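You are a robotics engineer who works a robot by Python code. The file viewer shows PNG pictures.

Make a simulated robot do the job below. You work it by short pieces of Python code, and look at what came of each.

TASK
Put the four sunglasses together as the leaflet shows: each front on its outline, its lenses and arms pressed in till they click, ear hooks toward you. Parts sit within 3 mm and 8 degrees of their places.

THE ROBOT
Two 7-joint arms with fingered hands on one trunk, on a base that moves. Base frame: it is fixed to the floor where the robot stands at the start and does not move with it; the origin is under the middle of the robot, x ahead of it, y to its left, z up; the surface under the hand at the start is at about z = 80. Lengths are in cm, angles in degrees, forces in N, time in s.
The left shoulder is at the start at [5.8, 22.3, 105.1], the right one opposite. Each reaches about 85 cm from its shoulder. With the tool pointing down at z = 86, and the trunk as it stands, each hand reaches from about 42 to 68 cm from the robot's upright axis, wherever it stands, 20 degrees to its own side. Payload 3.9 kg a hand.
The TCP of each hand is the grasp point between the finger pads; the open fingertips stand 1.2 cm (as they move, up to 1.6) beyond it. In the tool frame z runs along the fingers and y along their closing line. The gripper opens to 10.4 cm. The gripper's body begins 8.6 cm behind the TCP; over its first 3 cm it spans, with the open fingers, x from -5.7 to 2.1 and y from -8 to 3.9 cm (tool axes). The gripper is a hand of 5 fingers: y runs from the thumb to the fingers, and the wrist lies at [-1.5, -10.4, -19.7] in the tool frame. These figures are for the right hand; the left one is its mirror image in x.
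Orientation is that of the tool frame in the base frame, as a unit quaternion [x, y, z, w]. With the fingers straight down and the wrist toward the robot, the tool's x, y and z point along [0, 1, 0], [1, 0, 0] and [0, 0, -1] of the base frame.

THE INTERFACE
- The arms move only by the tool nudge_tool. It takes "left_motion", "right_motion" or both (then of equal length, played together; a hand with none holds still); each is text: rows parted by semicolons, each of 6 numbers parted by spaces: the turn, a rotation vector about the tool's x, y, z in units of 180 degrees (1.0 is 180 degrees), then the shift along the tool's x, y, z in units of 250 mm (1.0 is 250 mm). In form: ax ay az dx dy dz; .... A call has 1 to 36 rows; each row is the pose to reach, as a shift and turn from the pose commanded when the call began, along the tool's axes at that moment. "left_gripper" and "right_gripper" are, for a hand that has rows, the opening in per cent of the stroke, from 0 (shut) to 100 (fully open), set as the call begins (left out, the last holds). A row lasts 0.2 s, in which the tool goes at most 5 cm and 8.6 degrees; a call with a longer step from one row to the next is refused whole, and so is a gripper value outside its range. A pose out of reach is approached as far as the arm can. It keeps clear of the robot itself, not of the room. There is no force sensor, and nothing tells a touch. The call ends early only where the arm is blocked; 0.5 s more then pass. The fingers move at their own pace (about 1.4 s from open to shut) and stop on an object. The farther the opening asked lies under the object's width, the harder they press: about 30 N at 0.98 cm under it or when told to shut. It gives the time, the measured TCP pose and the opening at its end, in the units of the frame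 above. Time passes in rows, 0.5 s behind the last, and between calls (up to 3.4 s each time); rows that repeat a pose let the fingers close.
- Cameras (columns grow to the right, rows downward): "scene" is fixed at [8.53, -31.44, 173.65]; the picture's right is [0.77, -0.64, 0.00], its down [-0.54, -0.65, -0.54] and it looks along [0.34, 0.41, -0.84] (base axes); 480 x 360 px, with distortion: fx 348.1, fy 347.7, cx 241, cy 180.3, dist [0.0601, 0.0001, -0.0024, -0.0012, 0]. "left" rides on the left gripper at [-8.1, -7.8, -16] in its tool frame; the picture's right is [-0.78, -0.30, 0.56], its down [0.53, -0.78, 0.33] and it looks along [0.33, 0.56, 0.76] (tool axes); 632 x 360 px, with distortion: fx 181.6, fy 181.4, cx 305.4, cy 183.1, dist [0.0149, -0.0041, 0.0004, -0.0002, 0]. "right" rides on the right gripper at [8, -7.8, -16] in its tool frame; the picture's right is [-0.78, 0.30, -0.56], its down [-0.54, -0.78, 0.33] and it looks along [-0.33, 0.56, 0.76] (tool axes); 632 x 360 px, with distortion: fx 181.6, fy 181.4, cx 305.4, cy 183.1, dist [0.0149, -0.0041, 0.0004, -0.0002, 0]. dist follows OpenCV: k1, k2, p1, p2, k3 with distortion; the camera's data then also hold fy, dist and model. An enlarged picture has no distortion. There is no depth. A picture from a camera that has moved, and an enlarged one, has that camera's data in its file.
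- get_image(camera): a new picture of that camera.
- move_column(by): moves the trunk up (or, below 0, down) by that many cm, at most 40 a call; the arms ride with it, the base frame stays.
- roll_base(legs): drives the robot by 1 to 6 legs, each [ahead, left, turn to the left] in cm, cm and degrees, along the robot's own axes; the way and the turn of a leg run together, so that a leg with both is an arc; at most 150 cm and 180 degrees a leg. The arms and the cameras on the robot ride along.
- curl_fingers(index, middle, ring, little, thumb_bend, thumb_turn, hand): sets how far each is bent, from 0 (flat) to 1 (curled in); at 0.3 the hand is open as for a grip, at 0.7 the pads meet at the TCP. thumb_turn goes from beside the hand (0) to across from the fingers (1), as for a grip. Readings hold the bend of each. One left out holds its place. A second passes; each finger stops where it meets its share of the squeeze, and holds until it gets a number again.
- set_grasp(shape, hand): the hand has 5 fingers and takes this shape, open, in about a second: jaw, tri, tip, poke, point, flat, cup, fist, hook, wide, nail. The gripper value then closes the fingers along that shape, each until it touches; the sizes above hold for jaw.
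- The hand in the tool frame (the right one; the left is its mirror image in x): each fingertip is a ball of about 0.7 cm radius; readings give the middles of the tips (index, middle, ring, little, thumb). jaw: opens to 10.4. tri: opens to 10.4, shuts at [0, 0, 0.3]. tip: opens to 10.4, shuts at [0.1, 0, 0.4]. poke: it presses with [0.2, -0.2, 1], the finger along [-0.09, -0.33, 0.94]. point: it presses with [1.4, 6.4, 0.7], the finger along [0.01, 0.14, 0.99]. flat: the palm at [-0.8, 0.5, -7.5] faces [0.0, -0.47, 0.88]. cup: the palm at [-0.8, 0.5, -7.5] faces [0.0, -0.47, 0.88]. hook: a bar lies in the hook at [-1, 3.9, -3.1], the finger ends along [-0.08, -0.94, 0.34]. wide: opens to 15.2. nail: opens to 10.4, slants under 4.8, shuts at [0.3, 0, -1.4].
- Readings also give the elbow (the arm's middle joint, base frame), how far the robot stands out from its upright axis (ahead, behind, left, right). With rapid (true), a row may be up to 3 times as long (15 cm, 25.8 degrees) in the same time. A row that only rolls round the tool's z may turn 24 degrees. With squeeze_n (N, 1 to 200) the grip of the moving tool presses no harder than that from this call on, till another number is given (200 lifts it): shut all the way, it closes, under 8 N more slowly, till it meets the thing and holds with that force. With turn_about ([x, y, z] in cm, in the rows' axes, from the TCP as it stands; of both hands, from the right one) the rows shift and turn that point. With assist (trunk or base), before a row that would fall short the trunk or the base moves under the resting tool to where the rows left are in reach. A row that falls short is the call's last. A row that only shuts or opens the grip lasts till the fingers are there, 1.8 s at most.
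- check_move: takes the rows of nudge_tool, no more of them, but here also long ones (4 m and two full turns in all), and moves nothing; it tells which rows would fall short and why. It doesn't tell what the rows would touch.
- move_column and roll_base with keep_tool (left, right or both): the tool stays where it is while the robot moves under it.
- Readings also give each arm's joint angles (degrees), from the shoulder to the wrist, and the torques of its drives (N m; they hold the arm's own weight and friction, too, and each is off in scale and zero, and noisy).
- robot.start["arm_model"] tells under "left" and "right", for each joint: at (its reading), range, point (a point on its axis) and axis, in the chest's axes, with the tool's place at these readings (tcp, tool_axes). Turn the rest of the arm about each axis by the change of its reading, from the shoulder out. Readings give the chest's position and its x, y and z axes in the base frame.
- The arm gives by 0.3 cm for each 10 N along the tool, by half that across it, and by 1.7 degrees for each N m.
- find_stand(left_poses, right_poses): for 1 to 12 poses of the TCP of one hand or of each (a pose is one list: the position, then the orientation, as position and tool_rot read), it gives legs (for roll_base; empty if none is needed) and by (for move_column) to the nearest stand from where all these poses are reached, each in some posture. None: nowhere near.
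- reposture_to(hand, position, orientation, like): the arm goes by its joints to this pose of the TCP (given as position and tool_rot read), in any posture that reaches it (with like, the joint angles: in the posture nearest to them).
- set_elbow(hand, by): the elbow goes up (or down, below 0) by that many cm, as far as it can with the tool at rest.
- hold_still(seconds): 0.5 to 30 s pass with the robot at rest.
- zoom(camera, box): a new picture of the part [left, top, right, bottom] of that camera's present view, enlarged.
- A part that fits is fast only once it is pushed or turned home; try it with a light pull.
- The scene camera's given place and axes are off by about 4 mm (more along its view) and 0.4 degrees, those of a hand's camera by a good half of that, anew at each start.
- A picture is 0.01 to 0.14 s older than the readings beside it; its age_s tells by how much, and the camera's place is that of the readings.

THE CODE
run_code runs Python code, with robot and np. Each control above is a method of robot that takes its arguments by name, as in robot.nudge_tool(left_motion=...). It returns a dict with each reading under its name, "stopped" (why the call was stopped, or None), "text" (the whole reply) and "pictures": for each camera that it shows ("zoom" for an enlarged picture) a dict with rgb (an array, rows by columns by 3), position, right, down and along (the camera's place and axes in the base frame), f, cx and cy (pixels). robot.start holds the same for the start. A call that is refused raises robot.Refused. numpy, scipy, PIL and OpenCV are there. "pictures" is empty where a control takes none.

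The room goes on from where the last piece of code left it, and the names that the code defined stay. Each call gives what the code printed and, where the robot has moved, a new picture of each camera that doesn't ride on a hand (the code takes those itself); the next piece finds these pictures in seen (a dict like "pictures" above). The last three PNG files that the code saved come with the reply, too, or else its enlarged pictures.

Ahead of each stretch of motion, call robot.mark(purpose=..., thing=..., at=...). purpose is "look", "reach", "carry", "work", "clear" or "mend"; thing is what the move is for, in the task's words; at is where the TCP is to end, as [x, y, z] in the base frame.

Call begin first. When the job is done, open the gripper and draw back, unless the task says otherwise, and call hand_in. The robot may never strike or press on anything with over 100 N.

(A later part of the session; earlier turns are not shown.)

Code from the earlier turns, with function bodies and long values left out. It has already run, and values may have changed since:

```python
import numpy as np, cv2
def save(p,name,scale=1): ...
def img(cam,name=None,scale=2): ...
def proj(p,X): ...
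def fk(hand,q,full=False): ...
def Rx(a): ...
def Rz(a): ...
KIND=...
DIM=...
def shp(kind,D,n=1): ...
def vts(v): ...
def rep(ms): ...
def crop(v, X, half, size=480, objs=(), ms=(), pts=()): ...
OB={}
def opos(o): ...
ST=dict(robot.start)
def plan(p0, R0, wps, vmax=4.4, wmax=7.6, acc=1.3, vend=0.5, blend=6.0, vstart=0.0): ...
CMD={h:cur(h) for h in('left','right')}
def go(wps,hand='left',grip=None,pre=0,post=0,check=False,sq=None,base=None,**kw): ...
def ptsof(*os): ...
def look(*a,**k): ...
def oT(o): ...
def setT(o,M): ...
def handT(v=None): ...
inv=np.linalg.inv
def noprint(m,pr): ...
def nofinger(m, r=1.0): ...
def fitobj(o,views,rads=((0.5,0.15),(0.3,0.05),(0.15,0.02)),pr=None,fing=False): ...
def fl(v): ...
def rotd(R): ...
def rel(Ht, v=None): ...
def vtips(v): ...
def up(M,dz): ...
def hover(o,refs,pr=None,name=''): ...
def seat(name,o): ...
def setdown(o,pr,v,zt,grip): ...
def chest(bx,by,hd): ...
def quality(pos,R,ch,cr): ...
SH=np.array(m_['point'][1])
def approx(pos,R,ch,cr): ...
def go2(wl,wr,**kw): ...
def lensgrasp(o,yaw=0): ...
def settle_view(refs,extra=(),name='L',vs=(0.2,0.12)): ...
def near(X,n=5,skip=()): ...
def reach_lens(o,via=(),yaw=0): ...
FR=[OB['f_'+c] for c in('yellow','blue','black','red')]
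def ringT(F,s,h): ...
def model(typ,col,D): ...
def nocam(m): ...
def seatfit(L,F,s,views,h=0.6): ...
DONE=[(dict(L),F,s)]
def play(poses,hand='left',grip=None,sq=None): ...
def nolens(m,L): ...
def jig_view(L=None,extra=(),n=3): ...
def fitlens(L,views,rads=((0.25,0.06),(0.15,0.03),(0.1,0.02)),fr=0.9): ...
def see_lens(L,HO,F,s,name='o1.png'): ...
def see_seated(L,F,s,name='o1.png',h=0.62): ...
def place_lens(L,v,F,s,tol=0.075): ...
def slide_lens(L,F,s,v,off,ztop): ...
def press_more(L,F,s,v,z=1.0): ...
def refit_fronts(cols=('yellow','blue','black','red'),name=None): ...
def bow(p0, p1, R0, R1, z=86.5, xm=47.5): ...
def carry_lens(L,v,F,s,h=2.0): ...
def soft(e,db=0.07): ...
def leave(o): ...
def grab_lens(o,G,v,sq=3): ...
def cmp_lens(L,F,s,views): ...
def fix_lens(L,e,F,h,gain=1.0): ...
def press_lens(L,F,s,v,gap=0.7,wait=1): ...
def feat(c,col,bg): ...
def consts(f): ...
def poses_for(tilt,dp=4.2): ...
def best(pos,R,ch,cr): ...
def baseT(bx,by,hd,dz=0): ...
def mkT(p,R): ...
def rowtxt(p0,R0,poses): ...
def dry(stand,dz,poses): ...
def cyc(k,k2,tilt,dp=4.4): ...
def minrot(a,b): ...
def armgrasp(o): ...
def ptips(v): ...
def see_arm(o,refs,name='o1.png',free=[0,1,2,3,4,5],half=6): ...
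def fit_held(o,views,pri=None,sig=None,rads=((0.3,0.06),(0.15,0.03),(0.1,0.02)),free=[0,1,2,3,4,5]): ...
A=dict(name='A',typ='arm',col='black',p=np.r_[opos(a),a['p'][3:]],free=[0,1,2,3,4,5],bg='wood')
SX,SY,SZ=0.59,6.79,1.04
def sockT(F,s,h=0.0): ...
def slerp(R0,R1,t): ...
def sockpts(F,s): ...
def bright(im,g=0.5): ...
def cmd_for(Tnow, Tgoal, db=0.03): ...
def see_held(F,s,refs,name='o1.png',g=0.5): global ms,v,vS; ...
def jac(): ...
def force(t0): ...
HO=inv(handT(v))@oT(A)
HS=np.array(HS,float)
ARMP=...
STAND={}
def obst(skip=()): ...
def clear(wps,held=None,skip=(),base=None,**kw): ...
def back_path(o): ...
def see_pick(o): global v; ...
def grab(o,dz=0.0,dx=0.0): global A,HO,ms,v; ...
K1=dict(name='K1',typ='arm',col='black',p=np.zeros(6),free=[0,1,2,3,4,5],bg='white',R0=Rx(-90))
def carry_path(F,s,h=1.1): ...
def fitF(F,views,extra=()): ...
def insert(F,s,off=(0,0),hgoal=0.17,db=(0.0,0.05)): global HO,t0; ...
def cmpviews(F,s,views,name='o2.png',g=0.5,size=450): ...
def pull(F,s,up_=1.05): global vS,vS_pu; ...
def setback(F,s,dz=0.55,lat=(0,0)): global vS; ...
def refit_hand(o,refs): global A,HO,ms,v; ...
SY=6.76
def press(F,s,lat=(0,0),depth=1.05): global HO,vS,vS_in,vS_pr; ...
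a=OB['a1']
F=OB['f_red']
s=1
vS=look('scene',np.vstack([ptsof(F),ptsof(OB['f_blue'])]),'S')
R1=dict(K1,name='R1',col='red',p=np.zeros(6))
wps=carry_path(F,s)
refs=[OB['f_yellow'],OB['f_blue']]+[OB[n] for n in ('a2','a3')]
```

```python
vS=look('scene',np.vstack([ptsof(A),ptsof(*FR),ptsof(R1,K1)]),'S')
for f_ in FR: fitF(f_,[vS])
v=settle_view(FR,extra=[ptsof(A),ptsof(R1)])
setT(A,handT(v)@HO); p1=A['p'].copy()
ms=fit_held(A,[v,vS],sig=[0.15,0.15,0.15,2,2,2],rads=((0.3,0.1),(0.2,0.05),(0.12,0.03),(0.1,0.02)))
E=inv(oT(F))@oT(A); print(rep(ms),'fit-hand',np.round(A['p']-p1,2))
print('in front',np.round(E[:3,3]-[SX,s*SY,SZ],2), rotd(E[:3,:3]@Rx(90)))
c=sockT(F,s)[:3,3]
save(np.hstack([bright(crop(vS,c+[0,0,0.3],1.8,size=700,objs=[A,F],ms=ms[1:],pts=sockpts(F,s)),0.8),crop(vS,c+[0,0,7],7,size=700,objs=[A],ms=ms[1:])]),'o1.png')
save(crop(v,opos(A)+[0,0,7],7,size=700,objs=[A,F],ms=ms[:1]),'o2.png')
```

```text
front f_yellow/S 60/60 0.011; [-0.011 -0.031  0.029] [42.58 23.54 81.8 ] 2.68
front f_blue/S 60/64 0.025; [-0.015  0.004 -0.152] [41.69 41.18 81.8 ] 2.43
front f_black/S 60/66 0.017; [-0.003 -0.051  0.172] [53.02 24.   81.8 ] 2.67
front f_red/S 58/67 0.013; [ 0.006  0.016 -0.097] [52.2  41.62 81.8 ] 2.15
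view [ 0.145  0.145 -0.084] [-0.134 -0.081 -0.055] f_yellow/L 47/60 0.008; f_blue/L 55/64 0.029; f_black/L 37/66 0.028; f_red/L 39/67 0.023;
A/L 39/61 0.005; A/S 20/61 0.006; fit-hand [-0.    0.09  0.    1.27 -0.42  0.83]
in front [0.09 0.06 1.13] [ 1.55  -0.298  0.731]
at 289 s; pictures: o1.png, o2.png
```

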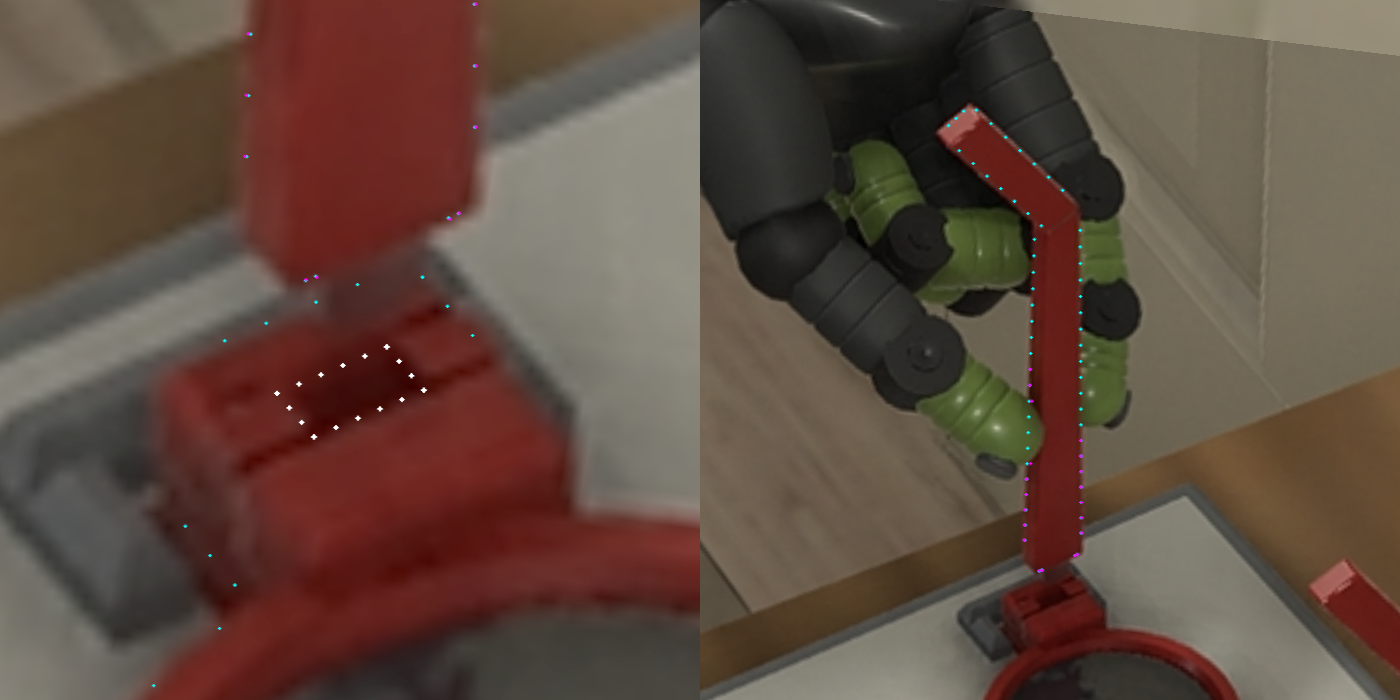

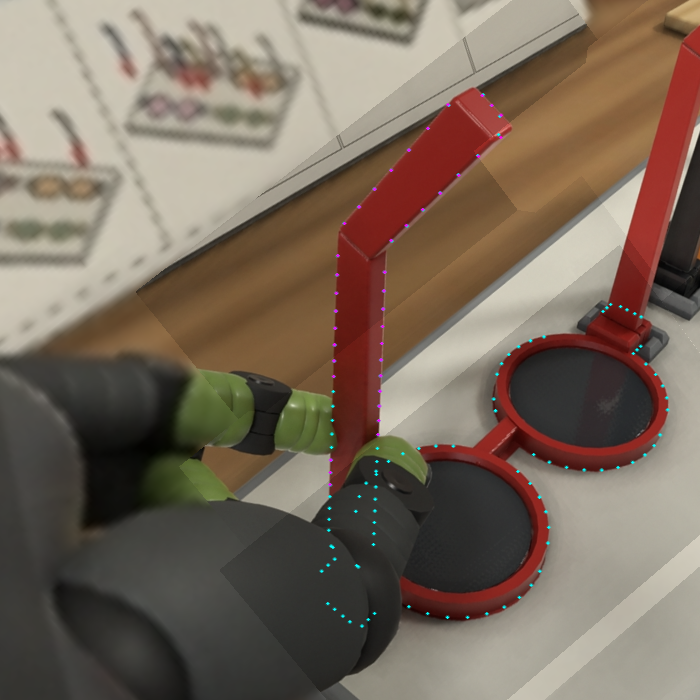

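```python
def see_held(F,s,refs,name='o1.png',g=0.8):
    global v,vS,ms
    setT(A,handT()@HO)
    v=settle_view(refs,extra=[ptsof(A)])
    setT(A,handT(v)@HO); p1=A['p'].copy()
    vS=look('scene',np.vstack([ptsof(A),ptsof(F)]),'S')
    ms=fit_held(A,[v,vS],sig=[0.15,0.15,0.12,2,2,2],rads=((0.3,0.1),(0.2,0.05),(0.12,0.03),(0.1,0.02)))
    E=inv(oT(F))@oT(A); print(rep(ms),'fit-hand',np.round(A['p']-p1,2))
    print('in front',np.round(E[:3,3]-[SX,s*SY,SZ],2), rotd(E[:3,:3]@Rx(90)))
    c=sockT(F,s)[:3,3]
    save(np.hstack([bright(crop(vS,c+[0,0,0.3],1.8,size=560),g),bright(crop(vS,c+[0,0,0.3],1.8,size=560,objs=[A,F],ms=ms[1:],pts=sockpts(F,s)),g)]),name)
    return E
refs=FR
insert(F,s,off=(0.03,0.02),db=(0.02,0.02))
E=see_held(F,s,refs)
```

```text
shift [-0.06 -0.05 -1.13] [-0.02  0.09 -0.  ]
left t 290.3 pos [52.04 48.77 87.26] rot [-61.73  -2.81   4.94] w 0.9 stop None q [150.4, 118.5, -115.7, 57.3, 126.8, -82.4, -9.2]
   4 rows; off the command by [-0.213  0.178  0.188] [0.06 0.06 0.12] torques [1.31, -18.11, 7.19, 2.45, 1.03, 0.37, -0.04]
force [-1.5  1.5  0.5]
view [ 0.221  0.184 -0.089] [-0.119 -0.124 -0.006] f_yellow/L 46/60 0.010; f_blue/L 56/64 0.025; f_black/L 30/66 0.029; f_red/L 41/67 0.015;
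A/L 38/61 0.007; A/S 19/61 0.008; fit-hand [ 0.07 -0.07  0.07 -0.93 -1.26 -0.1 ]
in front [0.01 0.04 0.28] [-1.237 -1.261  0.222]
at 290 s; pictures: scene, o1.png
```

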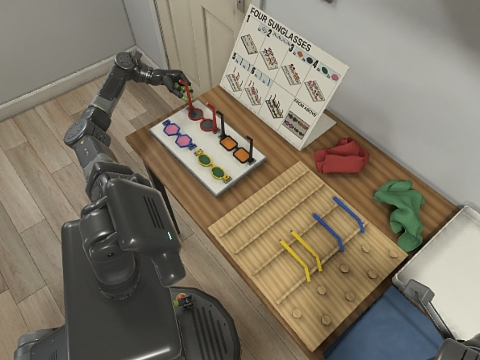

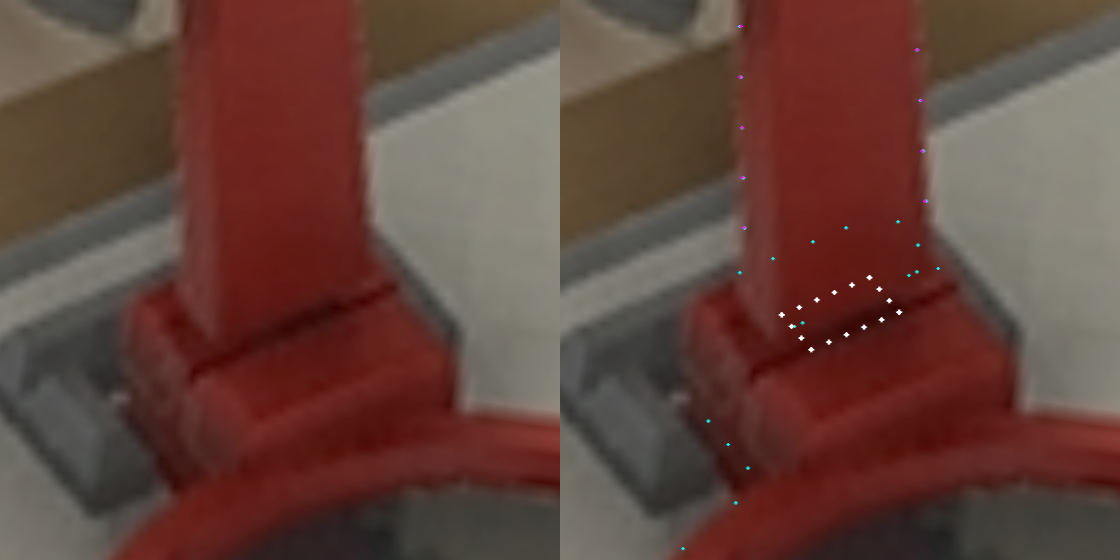

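```python
press(F,s,lat=(0.0,-0.07),depth=1.2); cmpviews(F,s,[vS_in,vS_pr],g=0.8)
```

```text
left t 291.6 pos [52.15 48.73 86.65] rot [-62.09  -3.15   4.94] w 0.89 stop None q [151.6, 118.5, -117.4, 56.1, 127.3, -82.2, -10.6]
   5 rows; off the command by [-0.103  0.208  0.778] [-0.29 -0.24  0.29] torques [-0.77, -14.83, 1.69, 1.6, -1.02, 0.08, -0.34]
force [  0.7  -2.7 -11.8]
at 292 s; pictures: scene, o2.png
```

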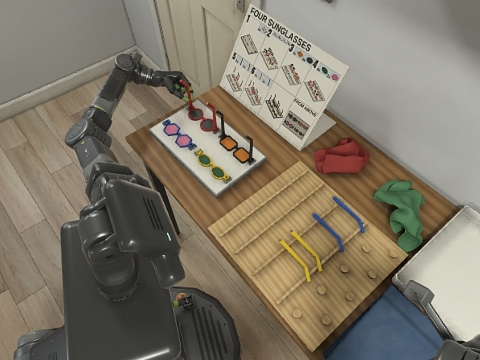

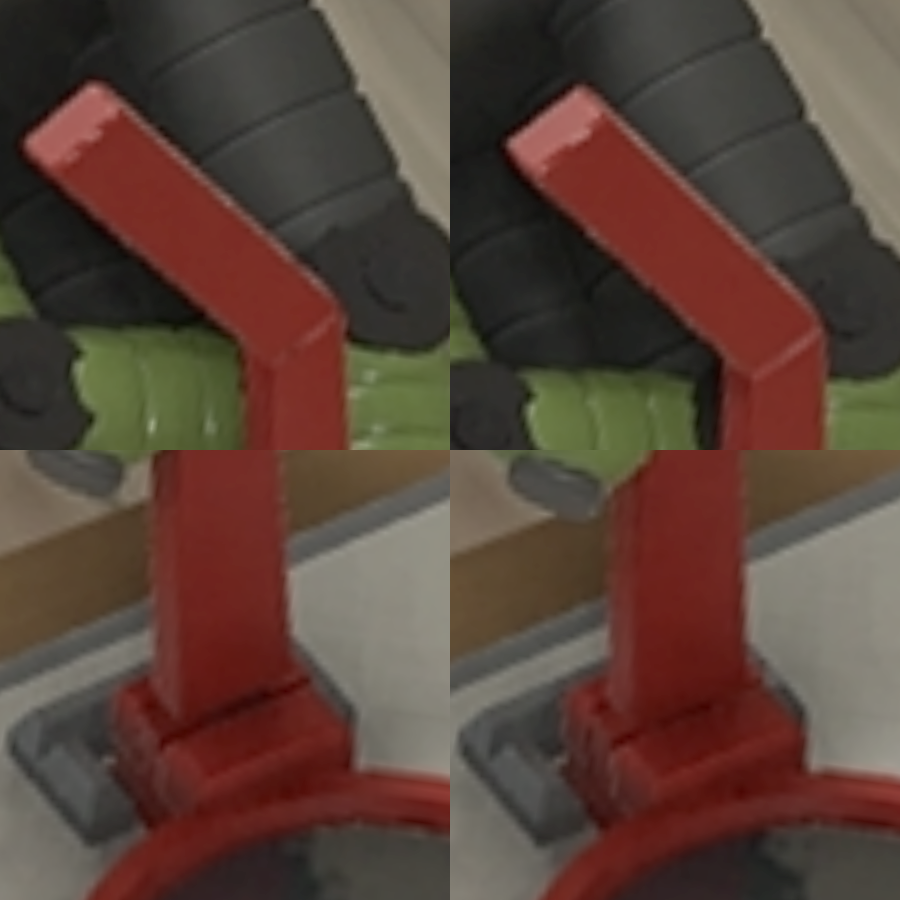

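```python
pull(F,s,up_=1.25)
```

```text
left t 292.5 pos [52.2  48.78 87.14] rot [-61.61  -2.72   5.02] w 0.84 stop None q [150.3, 118.4, -115.8, 57.4, 126.8, -82.2, -9.0]
   3 rows; off the command by [-0.053  0.258  0.018] [0.16 0.17 0.15] torques [1.02, -19.77, 8.0, 2.89, 1.31, 0.53, -0.02]
force [-0.4  1.   2. ]
at 293 s; pictures: scene, o1.png
```

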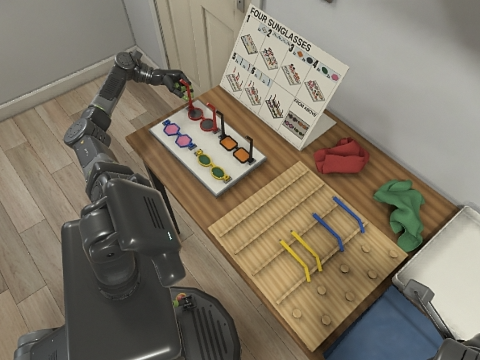

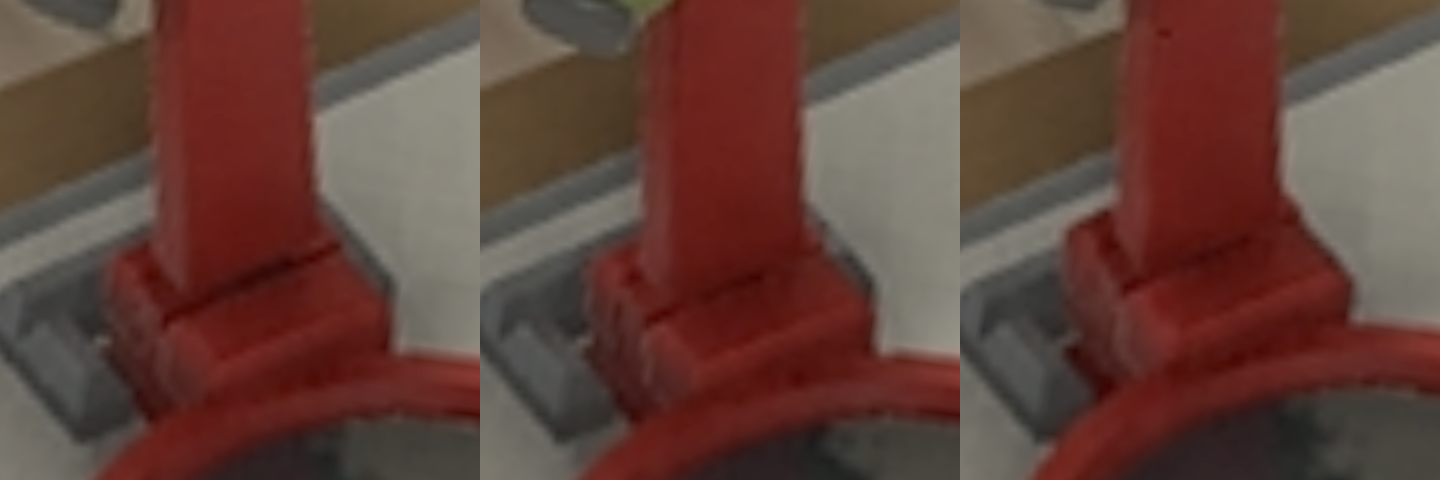

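```python
setback(F,s,dz=0.48,lat=(-0.04,-0.02))
STAND['r2']=sockT(F,s,0.1)
vS=look('scene',ptsof(*FR),'S')
for f_ in FR: fitF(f_,[vS])
v=settle_view(FR)
for L,F_,s_,_v in DONE:
    L2=dict(L,p=L['p'].copy())
    print(L['col'],F_['col'],s_,end=' ')
    try: seatfit(L2,F_,s_,[vS,v])
    except Exception as e: print('err',e)
save(np.vstack([np.hstack([crop(v,opos(OB[n]),8,size=700) for n in ('f_yellow','f_blue')]),np.hstack([crop(vS,opos(OB[n]),8,size=700) for n in ('f_yellow','f_blue')])]),'o2.png')
```

```text
left t 293.2 pos [52.18 48.72 86.94] rot [-61.68  -2.81   5.02] w 0.84 stop None q [150.5, 118.7, -116.2, 57.3, 126.9, -82.1, -9.5]
   2 rows; off the command by [-0.033  0.218  0.298] [0.1  0.1  0.19] torques [0.87, -17.6, 6.75, 2.97, 0.86, 0.27, -0.1]
force [-1.1 -0.2 -0.9]
front f_yellow/S 60/60 0.013; [ 0.001  0.001 -0.093] [42.58 23.54 81.8 ] 2.59
front f_blue/S 62/64 0.029; [0.023 0.    0.224] [41.71 41.18 81.8 ] 2.65
front f_black/S 60/66 0.023; [ 0.014  0.008 -0.149] [53.03 24.01 81.8 ] 2.52
front f_red/S 55/67 0.010; [ 0.022 -0.028  0.272] [52.22 41.6  81.8 ] 2.42
view [ 0.107  0.165 -0.096] [-0.067 -0.097 -0.049] f_yellow/L 48/60 0.013; f_blue/L 56/64 0.024; f_black/L 29/66 0.029; f_red/L 43/67 0.034;
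Traceback (most recent call last):
  File "code141", line 7, in <module>
    for L,F_,s_,_v in DONE:
        ^^^^^^^^^^
ValueError: not enough values to unpack (expected 4, got 3)
at 293 s; pictures: scene, o1.png
```

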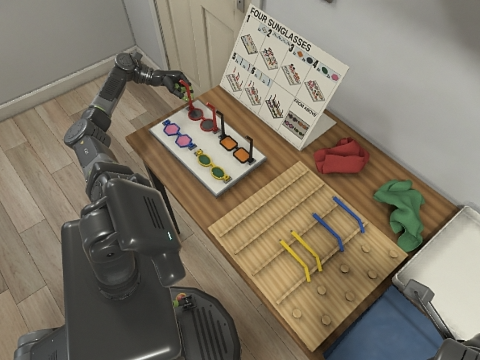

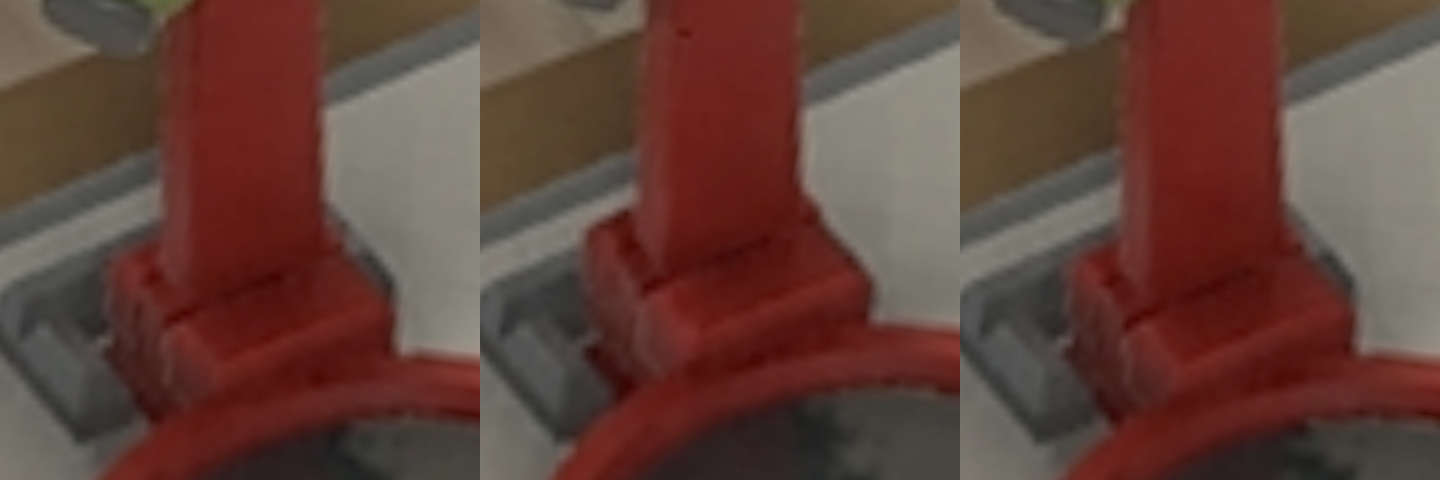

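```python
for d in DONE:
    L,F_,s_=d[:3]
    L2=dict(L,p=L['p'].copy())
    print(L['col'],F_['col'],s_,end=' ')
    try: seatfit(L2,F_,s_,[vS,v])
    except Exception as e: print('err',e)
save(np.vstack([np.hstack([crop(v,opos(OB[n]),7.5,size=700) for n in ('f_yellow','f_blue')]),np.hstack([crop(vS,opos(OB[n]),7.5,size=700) for n in ('f_yellow','f_blue')])]),'o2.png')
```

```text
orange black -1 seated lens [0.011 0.004 0.619] [1.908 0.121 0.   ] H/S 46/96 0.006; H/L 48/96 0.009;
orange black 1 seated lens [ 0.028 -0.007  0.612] [ 1.959 -0.616  0.   ] H/S 48/96 0.017; H/L 23/96 0.008;
dark red -1 seated lens [-0.01   0.018  0.712] [3.397 1.177 0.001] H/S 43/96 0.023; H/L 54/96 0.011;
dark red 1 seated lens [-0.002 -0.001  0.544] [-1.101 -0.183  0.   ] H/S 11/96 0.008; H/L 27/96 0.006;
green yellow -1 seated lens [0.005 0.008 0.407] [-0.699 -1.752  0.   ] H/S 54/96 0.019; H/L 54/96 0.007;
green yellow 1 seated lens [-0.005  0.008  0.449] [ 0.449 -0.316  0.   ] H/S 53/96 0.005; H/L 54/96 0.004;
pink blue -1 seated lens [-0.044  0.005  0.481] [0.17  0.723 0.   ] H/S 45/90 0.010; H/L 60/90 0.005;
pink blue 1 seated lens [-0.03   0.01   0.476] [-0.067  0.66   0.   ] H/S 45/90 0.011; H/L 45/90 0.004;
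at 293 s; pictures: o2.png
```

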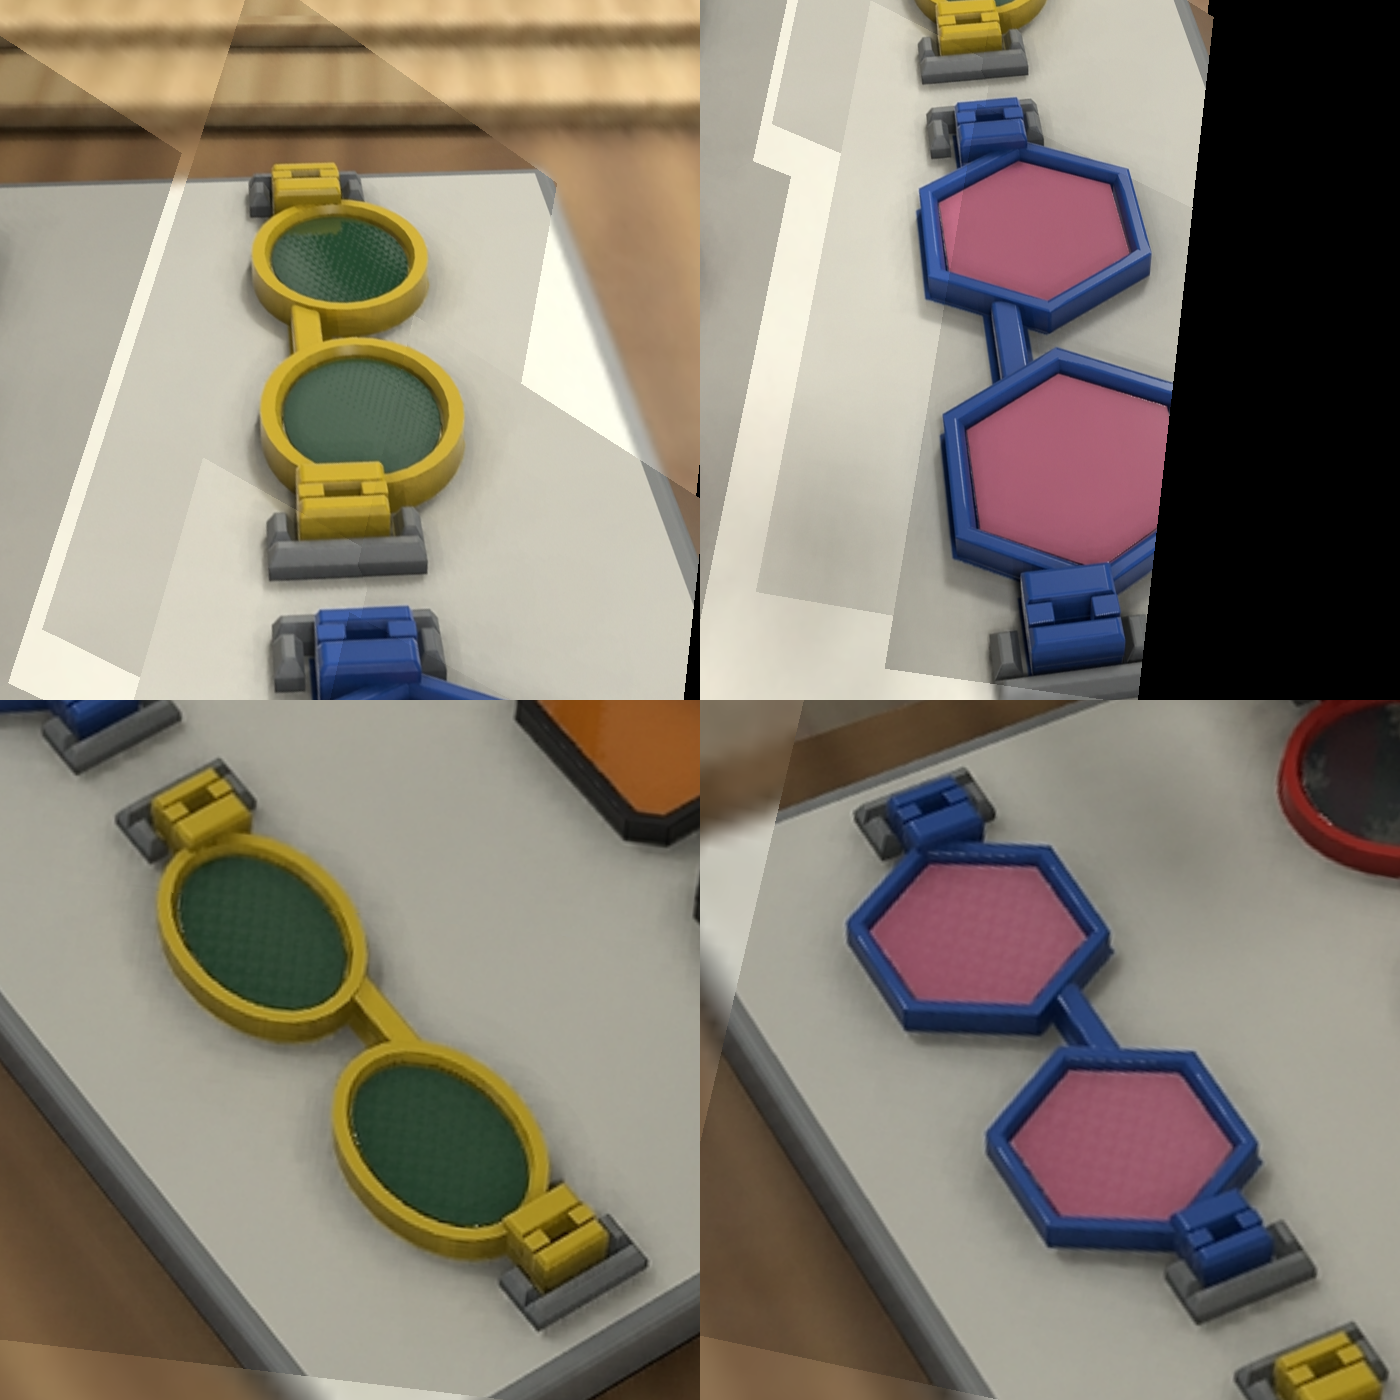

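```python
from scipy.ndimage import gaussian_filter1d
def extent(vv,F_,s_,col,cen=None):
    c=ringT(F_,s_,0.55)[:3,3] if cen is None else cen
    C=vv['C']; u=np.r_[(c-C)[:2],0]; u/=np.linalg.norm(u); w=np.array([-u[1],u[0],0])
    t=np.arange(-3.3,3.3,0.02); out=[]
    ts=vts(vv)
    for o_ in np.linspace(-0.9,0.9,13):
        X=c+o_*w+t[:,None]*u
        best=None
        for T in ts:
            uv=proj(T,X); hh,ww=T['rgb'].shape[:2]
            if (uv[:,0]>1).all() and (uv[:,0]<ww-2).all() and (uv[:,1]>1).all() and (uv[:,1]<hh-2).all() and (best is None or T['f']>best[0]['f']): best=(T,uv)
        T,uv=best
        im=cv2.remap(T['rgb'].astype(np.float32),uv[None,:,0].astype(np.float32),uv[None,:,1].astype(np.float32),cv2.INTER_CUBIC)[0]
        r,g,b=im.T
        f={'orange':r-b,'dark':-(r-g),'green':-r,'pink':r}[col]
        f=gaussian_filter1d(f,2); d=np.gradient(f); n=len(t)//2
        def peak(d,lo,hi):
            i=lo+np.argmax(d[lo:hi]); k=np.arange(i-5,i+6); wg=np.maximum(d[k]-0.4*d[i],0); return (t[k]*wg).sum()/wg.sum()
        out.append((peak(d,25,n-45),peak(-d,n+45,len(t)-25)))
    out=np.array(out); return round(float(np.mean(out[:,1]-out[:,0])),3),int(T['f'])
for d in DONE:
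    L,F_,s_=d[:3]
    print(L['col'],s_,'before',extent(d[3],F_,s_,L['col']) if len(d)>3 else None,'now',extent(vS,F_,s_,L['col']))
save(np.hstack([bright(crop(vS,opos(OB[n]),7.5,size=750),0.65) for n in ('f_black','f_red')]),'o2.png')
```

```text
orange -1 before None now (4.658, 2081)
orange 1 before (4.689, 2084) now (4.724, 2086)
dark -1 before (4.622, 2089) now (4.314, 2086)
dark 1 before (4.37, 2089) now (4.292, 2086)
green -1 before (3.867, 2078) now (3.87, 2081)
green 1 before (3.824, 2078) now (3.954, 2081)
pink -1 before (4.075, 2084) now (4.032, 2086)
pink 1 before (4.08, 2084) now (4.025, 2086)
at 293 s; pictures: o2.png
```

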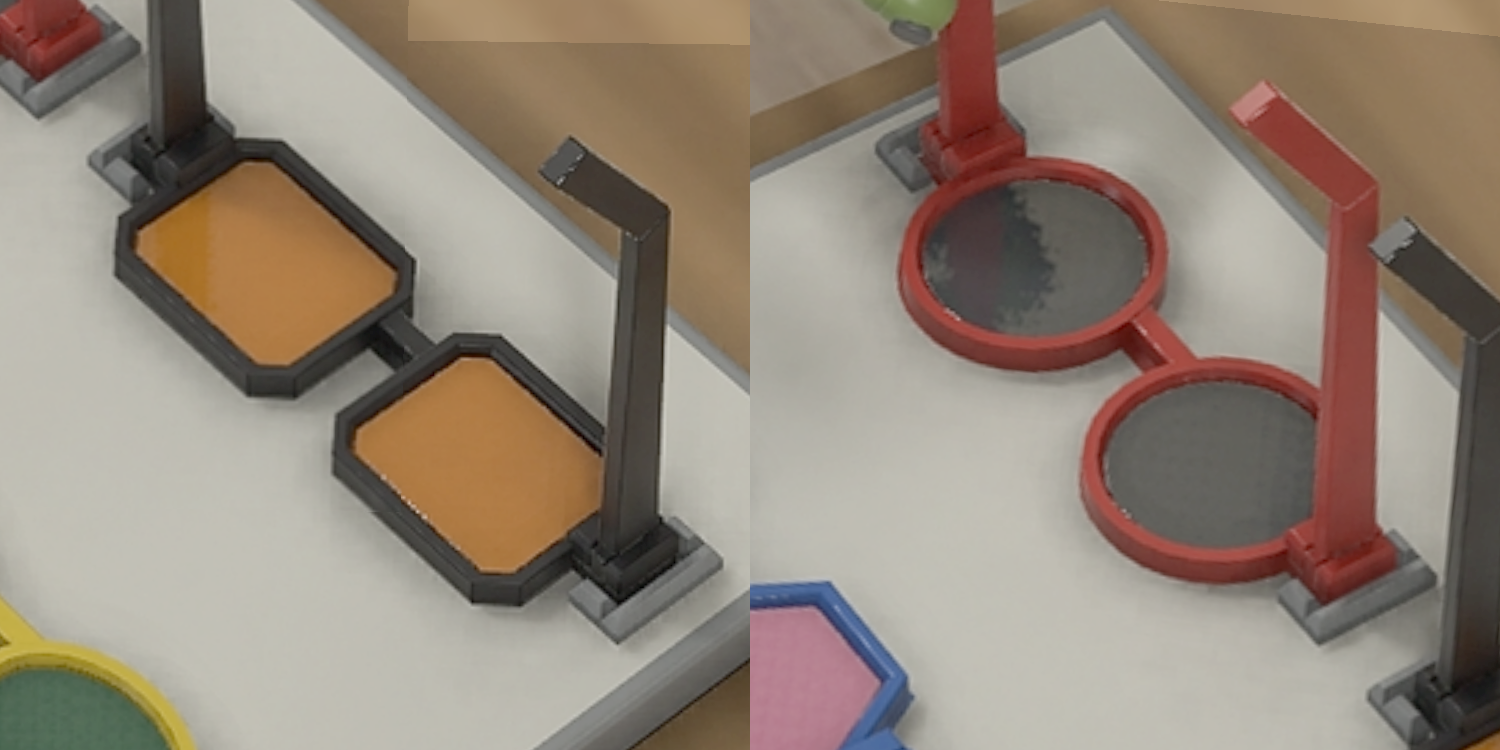

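```python
def chord(F_,s_,col):
    T=ringT(F_,s_,0.55); c=T[:3,3]; u=np.r_[(c-vS['C'])[:2],0]; cot=np.linalg.norm(u)/(vS['C'][2]-c[2]); u/=np.linalg.norm(u); w=np.array([-u[1],u[0],0])
    u=(T[:3,:3].T@u)[:2]; w=(T[:3,:3].T@w)[:2]
    L=[d[0] for d in DONE if d[0]['col']==col][0]
    D=dict(DIM); D.update({k.split('@')[0]:x for k,x in DIM.items() if k.endswith('@'+col)})
    P=shp(KIND[col],D,8); P=P[0] if isinstance(P,tuple) else P; P=np.array(P)[:,:2]
    a_=P@u; b_=P@w; out=[]
    for o_ in np.linspace(-0.9,0.9,13):
        xs=[]
        for i in range(len(P)):
            j=(i+1)%len(P)
            if (b_[i]-o_)*(b_[j]-o_)<0: xs.append(a_[i]+(o_-b_[i])/(b_[j]-b_[i])*(a_[j]-a_[i]))
        out.append(max(xs)-min(xs))
    return np.mean(out),cot
for d in DONE:
    L,F_,s_=d[:3]; ch_,cot=chord(F_,s_,L['col']); e=extent(vS,F_,s_,L['col'])[0]
    print(L['col'],s_,round(ch_,3),e,'apparent depth',round((ch_-e)/cot,3))
ims=[]
for d in DONE[1:]:
    L,F_,s_=d[:3]; ims.append(np.vstack([bright(crop(w_,ringT(F_,s_,0.55)[:3,3],3,size=280),0.7) for w_ in (d[3],vS)]))
save(np.hstack(ims),'o2.png')
```

```text
orange -1 4.59 4.658 apparent depth -0.09
orange 1 4.665 4.724 apparent depth -0.074
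dark -1 4.337 4.314 apparent depth 0.026
dark 1 4.337 4.292 apparent depth 0.047
green -1 3.656 3.87 apparent depth -0.316
green 1 3.734 3.954 apparent depth -0.298
pink -1 4.066 4.032 apparent depth 0.041
pink 1 4.067 4.025 apparent depth 0.046
at 293 s; pictures: o2.png
```

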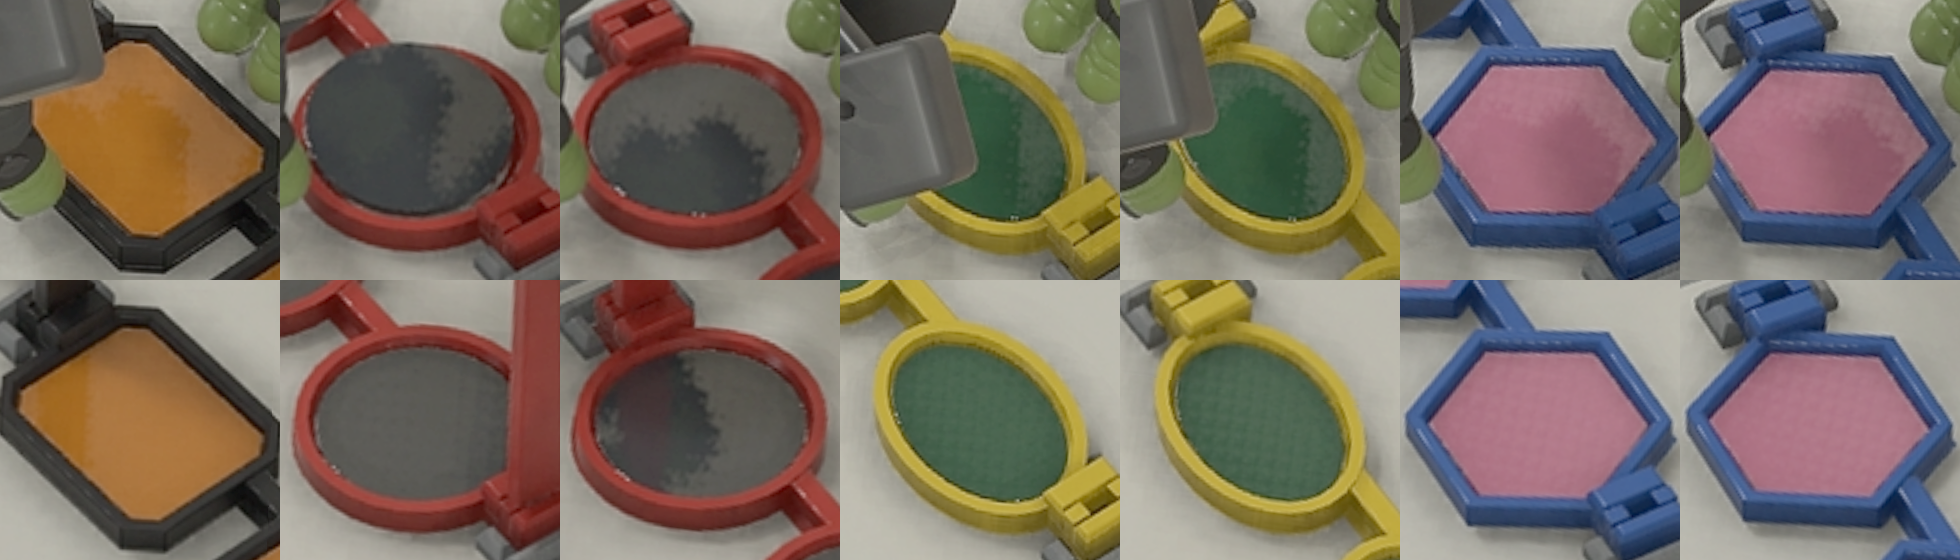

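```python
a=OB['a2']; CORR_PICK=np.array([0.0,-0.22,-0.08]); wps=back_path(a); cl=clear(wps); r=go(wps,check=True)
assert min(cl[3:])>1.5
robot.mark(purpose='reach',thing='yellow arm (first)',at=fl(wps[-1][0]))
go(wps,grip=2.8,pre=2)
see_pick(a)
```

```text
clear [ 0.6  1.   2.   2.4  2.3  2.9  3.6  5.5  4.2  4.1  4.   5.5  4.   3.4  4.2  6.8  8.2 11.1 14.7 18.8 22.6 25.6 27.3 28.2 28.6 29. ]
low [ 83.6  84.3  86.3  90.1  94.8  98.6  99.9 100.3 100.2 100.2 100.1 100.   99.9  99.5  98.4  96.7  94.9  93.   91.2  89.4  87.9  86.6  85.2  83.7  82.1  81.2]
26 rows: every row is in reach
left fingertips at the last pose, as now bent (base frame): [[43.2, -13.9, 82.0], [41.7, -16.0, 87.9], [41.3, -14.8, 89.2], [41.2, -14.0, 90.3], [41.4, -13.8, 82.1]]
left t 300.8 pos [ 42.28 -13.75  82.33] rot [29.92 -2.38  1.15] w 2.92 stop None q [117.3, -1.3, -117.2, 102.8, 81.0, -103.4, 112.1]
   28 rows; off the command by [0.121 0.122 0.057] [-0.08  0.13  0.26]
view [-0.062  0.128  0.051] [-0.098 -0.155 -0.161] a2/L 36/61 0.012; a3/L 39/61 0.010; a5/L 58/61 0.005; a7/L 61/61 0.012;
hand-goal [ 0.08 -0.   -0.01] [-0.146  0.216  0.258] tips [[2.14, -3.93, 0.02], [-2.09, -4.07, -0.05]] elbow [41.31, 2.06, 114.34]
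at 301 s; pictures: scene, o1.png
```

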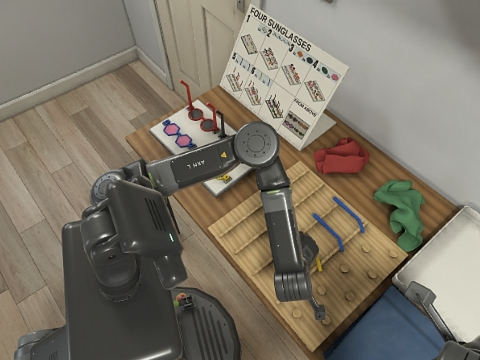

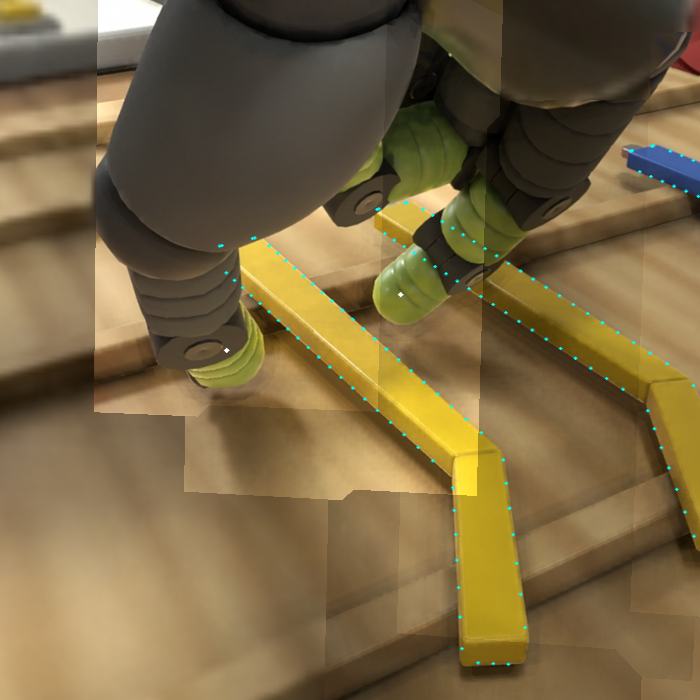

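```python
grab(a,dz=0.0,dx=0.0); print(ST['left_fingertips'],ST['left_gripper_width'])
F=OB['f_yellow']; s=-1
CORR_PLACE=np.array([-0.05,-0.2,-0.08])
wps=carry_path(F,s); clear(wps,held=HO); go(wps,check=True)
```

```text
left t 302.8 pos [ 42.28 -13.75  82.33] rot [29.92 -2.38  1.15] w 0.64 stop None q [117.3, -1.3, -117.2, 102.8, 81.0, -103.4, 112.1]
   2 rows; off the command by [0.121 0.122 0.057] [-0.08  0.13  0.26] torques [12.7, 2.63, 6.73, -1.77, -0.28, -0.49, 0.03]
view [-0.022  0.107 -0.002] [-0.057 -0.103 -0.087] a3/L 37/61 0.011; a5/L 61/61 0.006; a7/L 61/61 0.014;
A/L 28/61 0.007; [-0.03 -0.01 -0.    0.13  0.31 -1.49] tips [[0.98, -4.03, -0.12], [-1.09, -4.04, -0.08]]
[[-0.12, 0.74, 0.42], [0.77, -0.37, -5.35], [2.58, -0.68, -6.19], [3.61, -0.82, -6.79], [0.01, -1.33, 0.33]] 0.64
clear [28.  27.8 26.6 23.9 20.8 17.8 14.9 11.9  9.1  6.6  4.8  4.2  2.7  2.5  2.6  3.4  4.5  4.8]
low [81.5 82.7 84.4 85.4 85.8 86.2 86.6 87.  87.2 87.2 87.  86.7 86.5 86.4 86.2 85.2 83.7 82.8]
18 rows: left hand would fall short: row 8, 9, 10, 11, 12, 13, 14, 15, 16, 17, 18 (row 8: joint 4 at its end (1 is at the shoulder); short by 0.7 cm and 2.0 degrees; another posture of the arm reaches the last pose; with assist the robot looks for a place from which the rows are in reach)
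left fingertips at the last pose, as now bent (base frame): [[44.4, 16.8, 88.0], [42.8, 22.1, 90.1], [42.3, 23.6, 89.1], [42.1, 24.7, 88.4], [42.3, 16.7, 88.0]]
at 303 s; pictures: scene, o1.png
```

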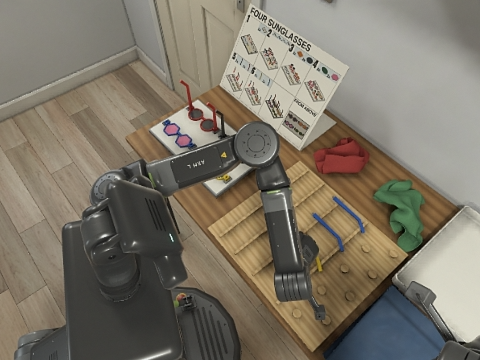

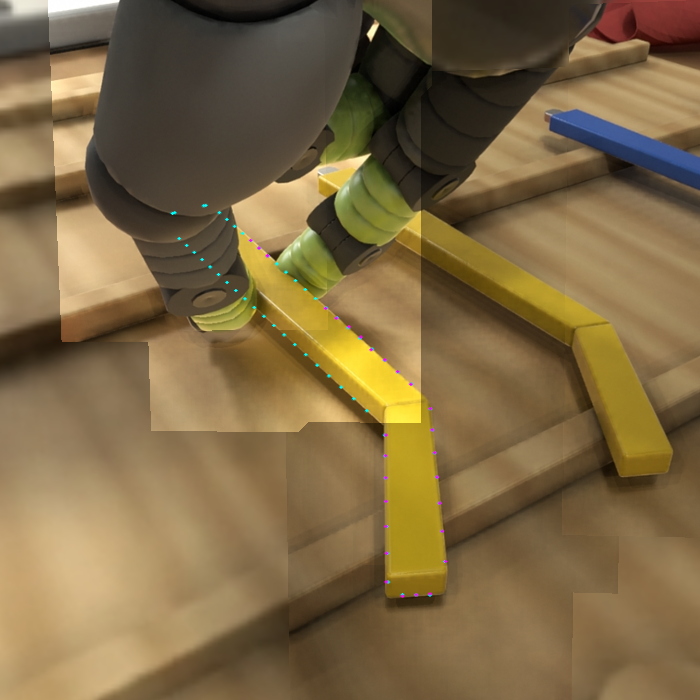

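```python
def armpts(q=None):
    q=np.array(ST['left_joint angles'],float) if q is None else q
    x,Rt,P,Ax=fk('left',q,True); cr=np.array(ST['chest axes']).T; ch=np.array(ST['chest position'])
    return np.array(P)@cr.T+ch, x@cr.T+ch
P,x_=armpts(); print(np.round(P,1),x_)
WR=np.array([1.5,-10.4,-19.7])
def wdist(wps,base=None):
    p0,R0=base or CMD['left']; return np.round([np.linalg.norm(p+R@WR-P[1]) for p,R in plan(p0,R0,wps)],1)
print(wdist(wps))
p0,R0=CMD['left']; pg,Rg=wps[-1][0],wps[-1][1]
for xm,ym,t,zm in [(49,-2,0.6,89),(50,-2,0.7,89),(51,-1,0.75,89),(49,-3,0.8,89.5),(48,-4,0.85,89.5)]:
    w=[(p0+[0,0,3.5],None,2.2),(np.array([xm,ym,zm]),slerp(R0,Rg,t)),(np.array([44.5,11,90.5]),Rg),(pg+[0,-0.5,2.3],Rg),(pg,Rg,1.8)]
    print(xm,ym,t); print(wdist(w)); clear(w,held=HO); go(w,check=True)
```

```text
[[ 10.6   9.5 105.3]
 [ 13.1  15.9 105.3]
 [ 21.7  12.3 108.4]
 [ 41.4   2.1 114.5]
 [ 39.1  -6.5 110.1]
 [ 30.9 -22.3  99.8]
 [ 34.4 -20.   96.2]] [ 42.095 -13.628  82.484]
[42.6 42.1 39.8 36.3 32.4 28.8 25.6 22.8 20.6 19.2 18.9 19.5 21.  22.9 24.5 26.  26.8 27.2]
49 -2 0.6
[42.6 42.1 40.2 37.5 34.7 32.1 29.8 27.9 26.1 24.6 23.3 22.4 22.2 23.1 24.6 25.9 26.8 27.2]
clear [28.  27.8 26.7 24.5 22.  19.5 16.7 13.8 10.4  7.1  3.9  1.8  1.7  2.   2.1  3.1  4.4  4.8]
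low [81.5 82.7 84.4 84.8 84.6 84.5 84.4 84.4 84.4 84.4 84.4 84.5 84.7 84.9 85.1 85.  83.7 82.8]
18 rows: left hand would fall short: row 11, 12, 13, 14, 15, 16, 17, 18 (row 11: joint 4 at its end (1 is at the shoulder); short by 0.6 cm and 2.0 degrees; another posture of the arm reaches the last pose; with assist the robot looks for a place from which the rows are in reach)
left fingertips at the last pose, as now bent (base frame): [[44.4, 16.8, 88.0], [42.8, 22.1, 90.1], [42.3, 23.6, 89.1], [42.1, 24.7, 88.4], [42.3, 16.7, 88.0]]
50 -2 0.7
[42.6 42.1 40.3 37.7 35.  32.5 30.4 28.6 27.2 25.9 24.7 23.6 22.8 23.2 24.6 25.9 26.8 27.2]
clear [28.  27.8 26.8 24.8 22.5 20.2 17.7 14.8 11.8  8.6  5.3  2.1  1.3  1.9  2.   3.1  4.4  4.8]
low [81.5 82.8 84.4 84.6 84.4 84.3 84.1 84.  84.  84.  84.1 84.2 84.5 84.8 85.1 85.  83.7 82.8]
18 rows: left hand would fall short: row 13, 14, 15 (row 13: joint 4 at its end (1 is at the shoulder); short by 3.7 cm and 7.0 degrees; another posture of the arm reaches the last pose; with assist the robot looks for a place from which the rows are in reach)
left fingertips at the last pose, as now bent (base frame): [[44.4, 16.8, 88.0], [42.8, 22.1, 90.1], [42.3, 23.6, 89.1], [42.1, 24.7, 88.4], [42.3, 16.7, 88.0]]
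51 -1 0.75
[42.6 42.  40.2 37.6 35.  32.5 30.4 28.7 27.5 26.5 25.6 24.6 23.5 23.4 24.6 25.8 26.8 27.2]
clear [28.  27.8 26.8 24.7 22.4 20.  17.4 14.5 11.5  8.4  5.2  1.8  0.6  1.4  1.9  3.   4.4  4.8]
low [81.5 82.8 84.4 84.6 84.4 84.2 84.  83.9 83.8 83.9 83.9 84.1 84.3 84.7 85.1 85.1 83.7 82.8]
18 rows: left hand would fall short: row 14 (row 14: joint 4 at its end (1 is at the shoulder); short by 3.4 cm and 5.0 degrees; another posture of the arm reaches the last pose; with assist the robot looks for a place from which the rows are in reach)
left fingertips at the last pose, as now bent (base frame): [[44.4, 16.8, 88.0], [42.8, 22.1, 90.1], [42.3, 23.6, 89.1], [42.1, 24.7, 88.4], [42.3, 16.7, 88.0]]
49 -3 0.8
[42.6 42.1 40.5 38.1 35.5 33.  30.8 28.8 27.2 26.  24.9 24.  23.  22.6 23.3 24.7 25.9 26.8 27.2]
clear [28.  27.9 27.1 25.4 23.5 21.6 19.3 16.9 14.3 11.7  9.   6.   2.6  1.9  2.1  2.2  3.1  4.4  4.8]
low [81.5 82.7 84.3 84.7 84.5 84.3 84.2 84.1 84.  84.  84.1 84.2 84.4 84.7 84.9 85.1 85.  83.7 82.8]
19 rows: left hand would fall short: row 13, 14, 15, 16, 17, 18, 19 (row 13: joint 4 at its end (1 is at the shoulder); short by 2.3 cm and 5.0 degrees; another posture of the arm reaches the last pose; with assist the robot looks for a place from which the rows are in reach)
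left fingertips at the last pose, as now bent (base frame): [[44.4, 16.8, 88.0], [42.8, 22.1, 90.1], [42.3, 23.6, 89.1], [42.1, 24.7, 88.4], [42.3, 16.7, 88.0]]
48 -4 0.85
[42.6 42.2 40.6 38.4 35.9 33.5 31.2 29.2 27.4 26.  24.9 23.9 23.1 22.3 22.4 23.4 24.7 25.9 26.8 27.2]
clear [28.  27.9 27.3 25.9 24.2 22.4 20.5 18.3 15.9 13.6 11.4  8.9  6.   3.   2.4  2.3  2.3  3.2  4.5  4.8]
low [81.5 82.7 84.3 84.7 84.4 84.2 84.1 84.  83.9 83.9 83.9 84.  84.2 84.4 84.7 85.  85.1 85.  83.7 82.8]
20 rows: left hand would fall short: row 13, 14, 15, 16, 17, 18, 19, 20 (row 13: joint 4 at its end (1 is at the shoulder); short by 1.7 cm and 5.0 degrees; another posture of the arm reaches the last pose; with assist the robot looks for a place from which the rows are in reach)
left fingertips at the last pose, as now bent (base frame): [[44.4, 16.8, 88.0], [42.8, 22.1, 90.1], [42.3, 23.6, 89.1], [42.1, 24.7, 88.4], [42.3, 16.7, 88.0]]
at 303 s; pictures: scene
```

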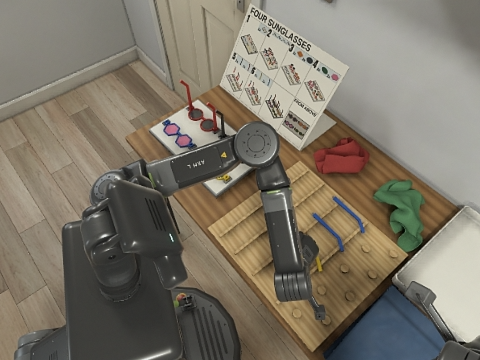

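```python
def metrics(wps,held=None,base=None,skip=()):
    p0,R0=base or CMD['left']; poses=[(p0,R0)]+list(plan(p0,R0,wps)); O=obst(skip); cl=[];low=[];wd=[]
    for (pa,Ra),(pb,Rb) in zip(poses[:-1],poses[1:]):
        d=99; zl=999; w_=99
        for p,R in (((pa+pb)/2,slerp(Ra,Rb,0.5)),(pb,Rb)):
            S=HS[:,:3]@R.T+p; r=HS[:,3]
            if held is not None:
                T=mkT(p,R)@held; S=np.vstack([S,ARMP@T[:3,:3].T+T[:3,3]]); r=np.r_[r,np.full(len(ARMP),0.5)]
            d=min(d,(np.linalg.norm(S[:,None]-O[None],axis=2)-r[:,None]-0.5).min()); zl=min(zl,(S[:,2]-r).min())
            w_=min(w_,np.linalg.norm(p+R@WR-SH))
        cl.append(d); low.append(zl); wd.append(w_)
    return np.array(cl),np.array(low),np.array(wd)
SH=P[1].copy()
res=[]
for xm in (44,46,48):
  for ym in (-3,0,3):
    for zm in (91,95):
      for t in (0.55,0.7):
        for yw in (-12,-20,-28):
            w=[(p0+[0,0,3.5],None,2.2),(np.array([xm,ym,zm]),Rz(yw)@slerp(R0,Rg,t)),(pg+[0,-2,3],Rg),(pg,Rg,1.8)]
            cl,low,wd=metrics(w,HO)
            res.append((len(cl),round(cl.min(),1),round(low[4:-3].min(),1),round(wd.min(),1),(xm,ym,zm,t,yw),w))
good=[r for r in res if r[1]>=1.9 and r[3]>=24.8]
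good.sort(key=lambda r:(r[0],-r[3]))
for r in good[:8]:
    print(r[:5]); go(r[5],check=True)
print(len(good), max(r[3] for r in res))
```

```text
0 25.3
at 303 s; pictures: none, as the robot has not moved
```

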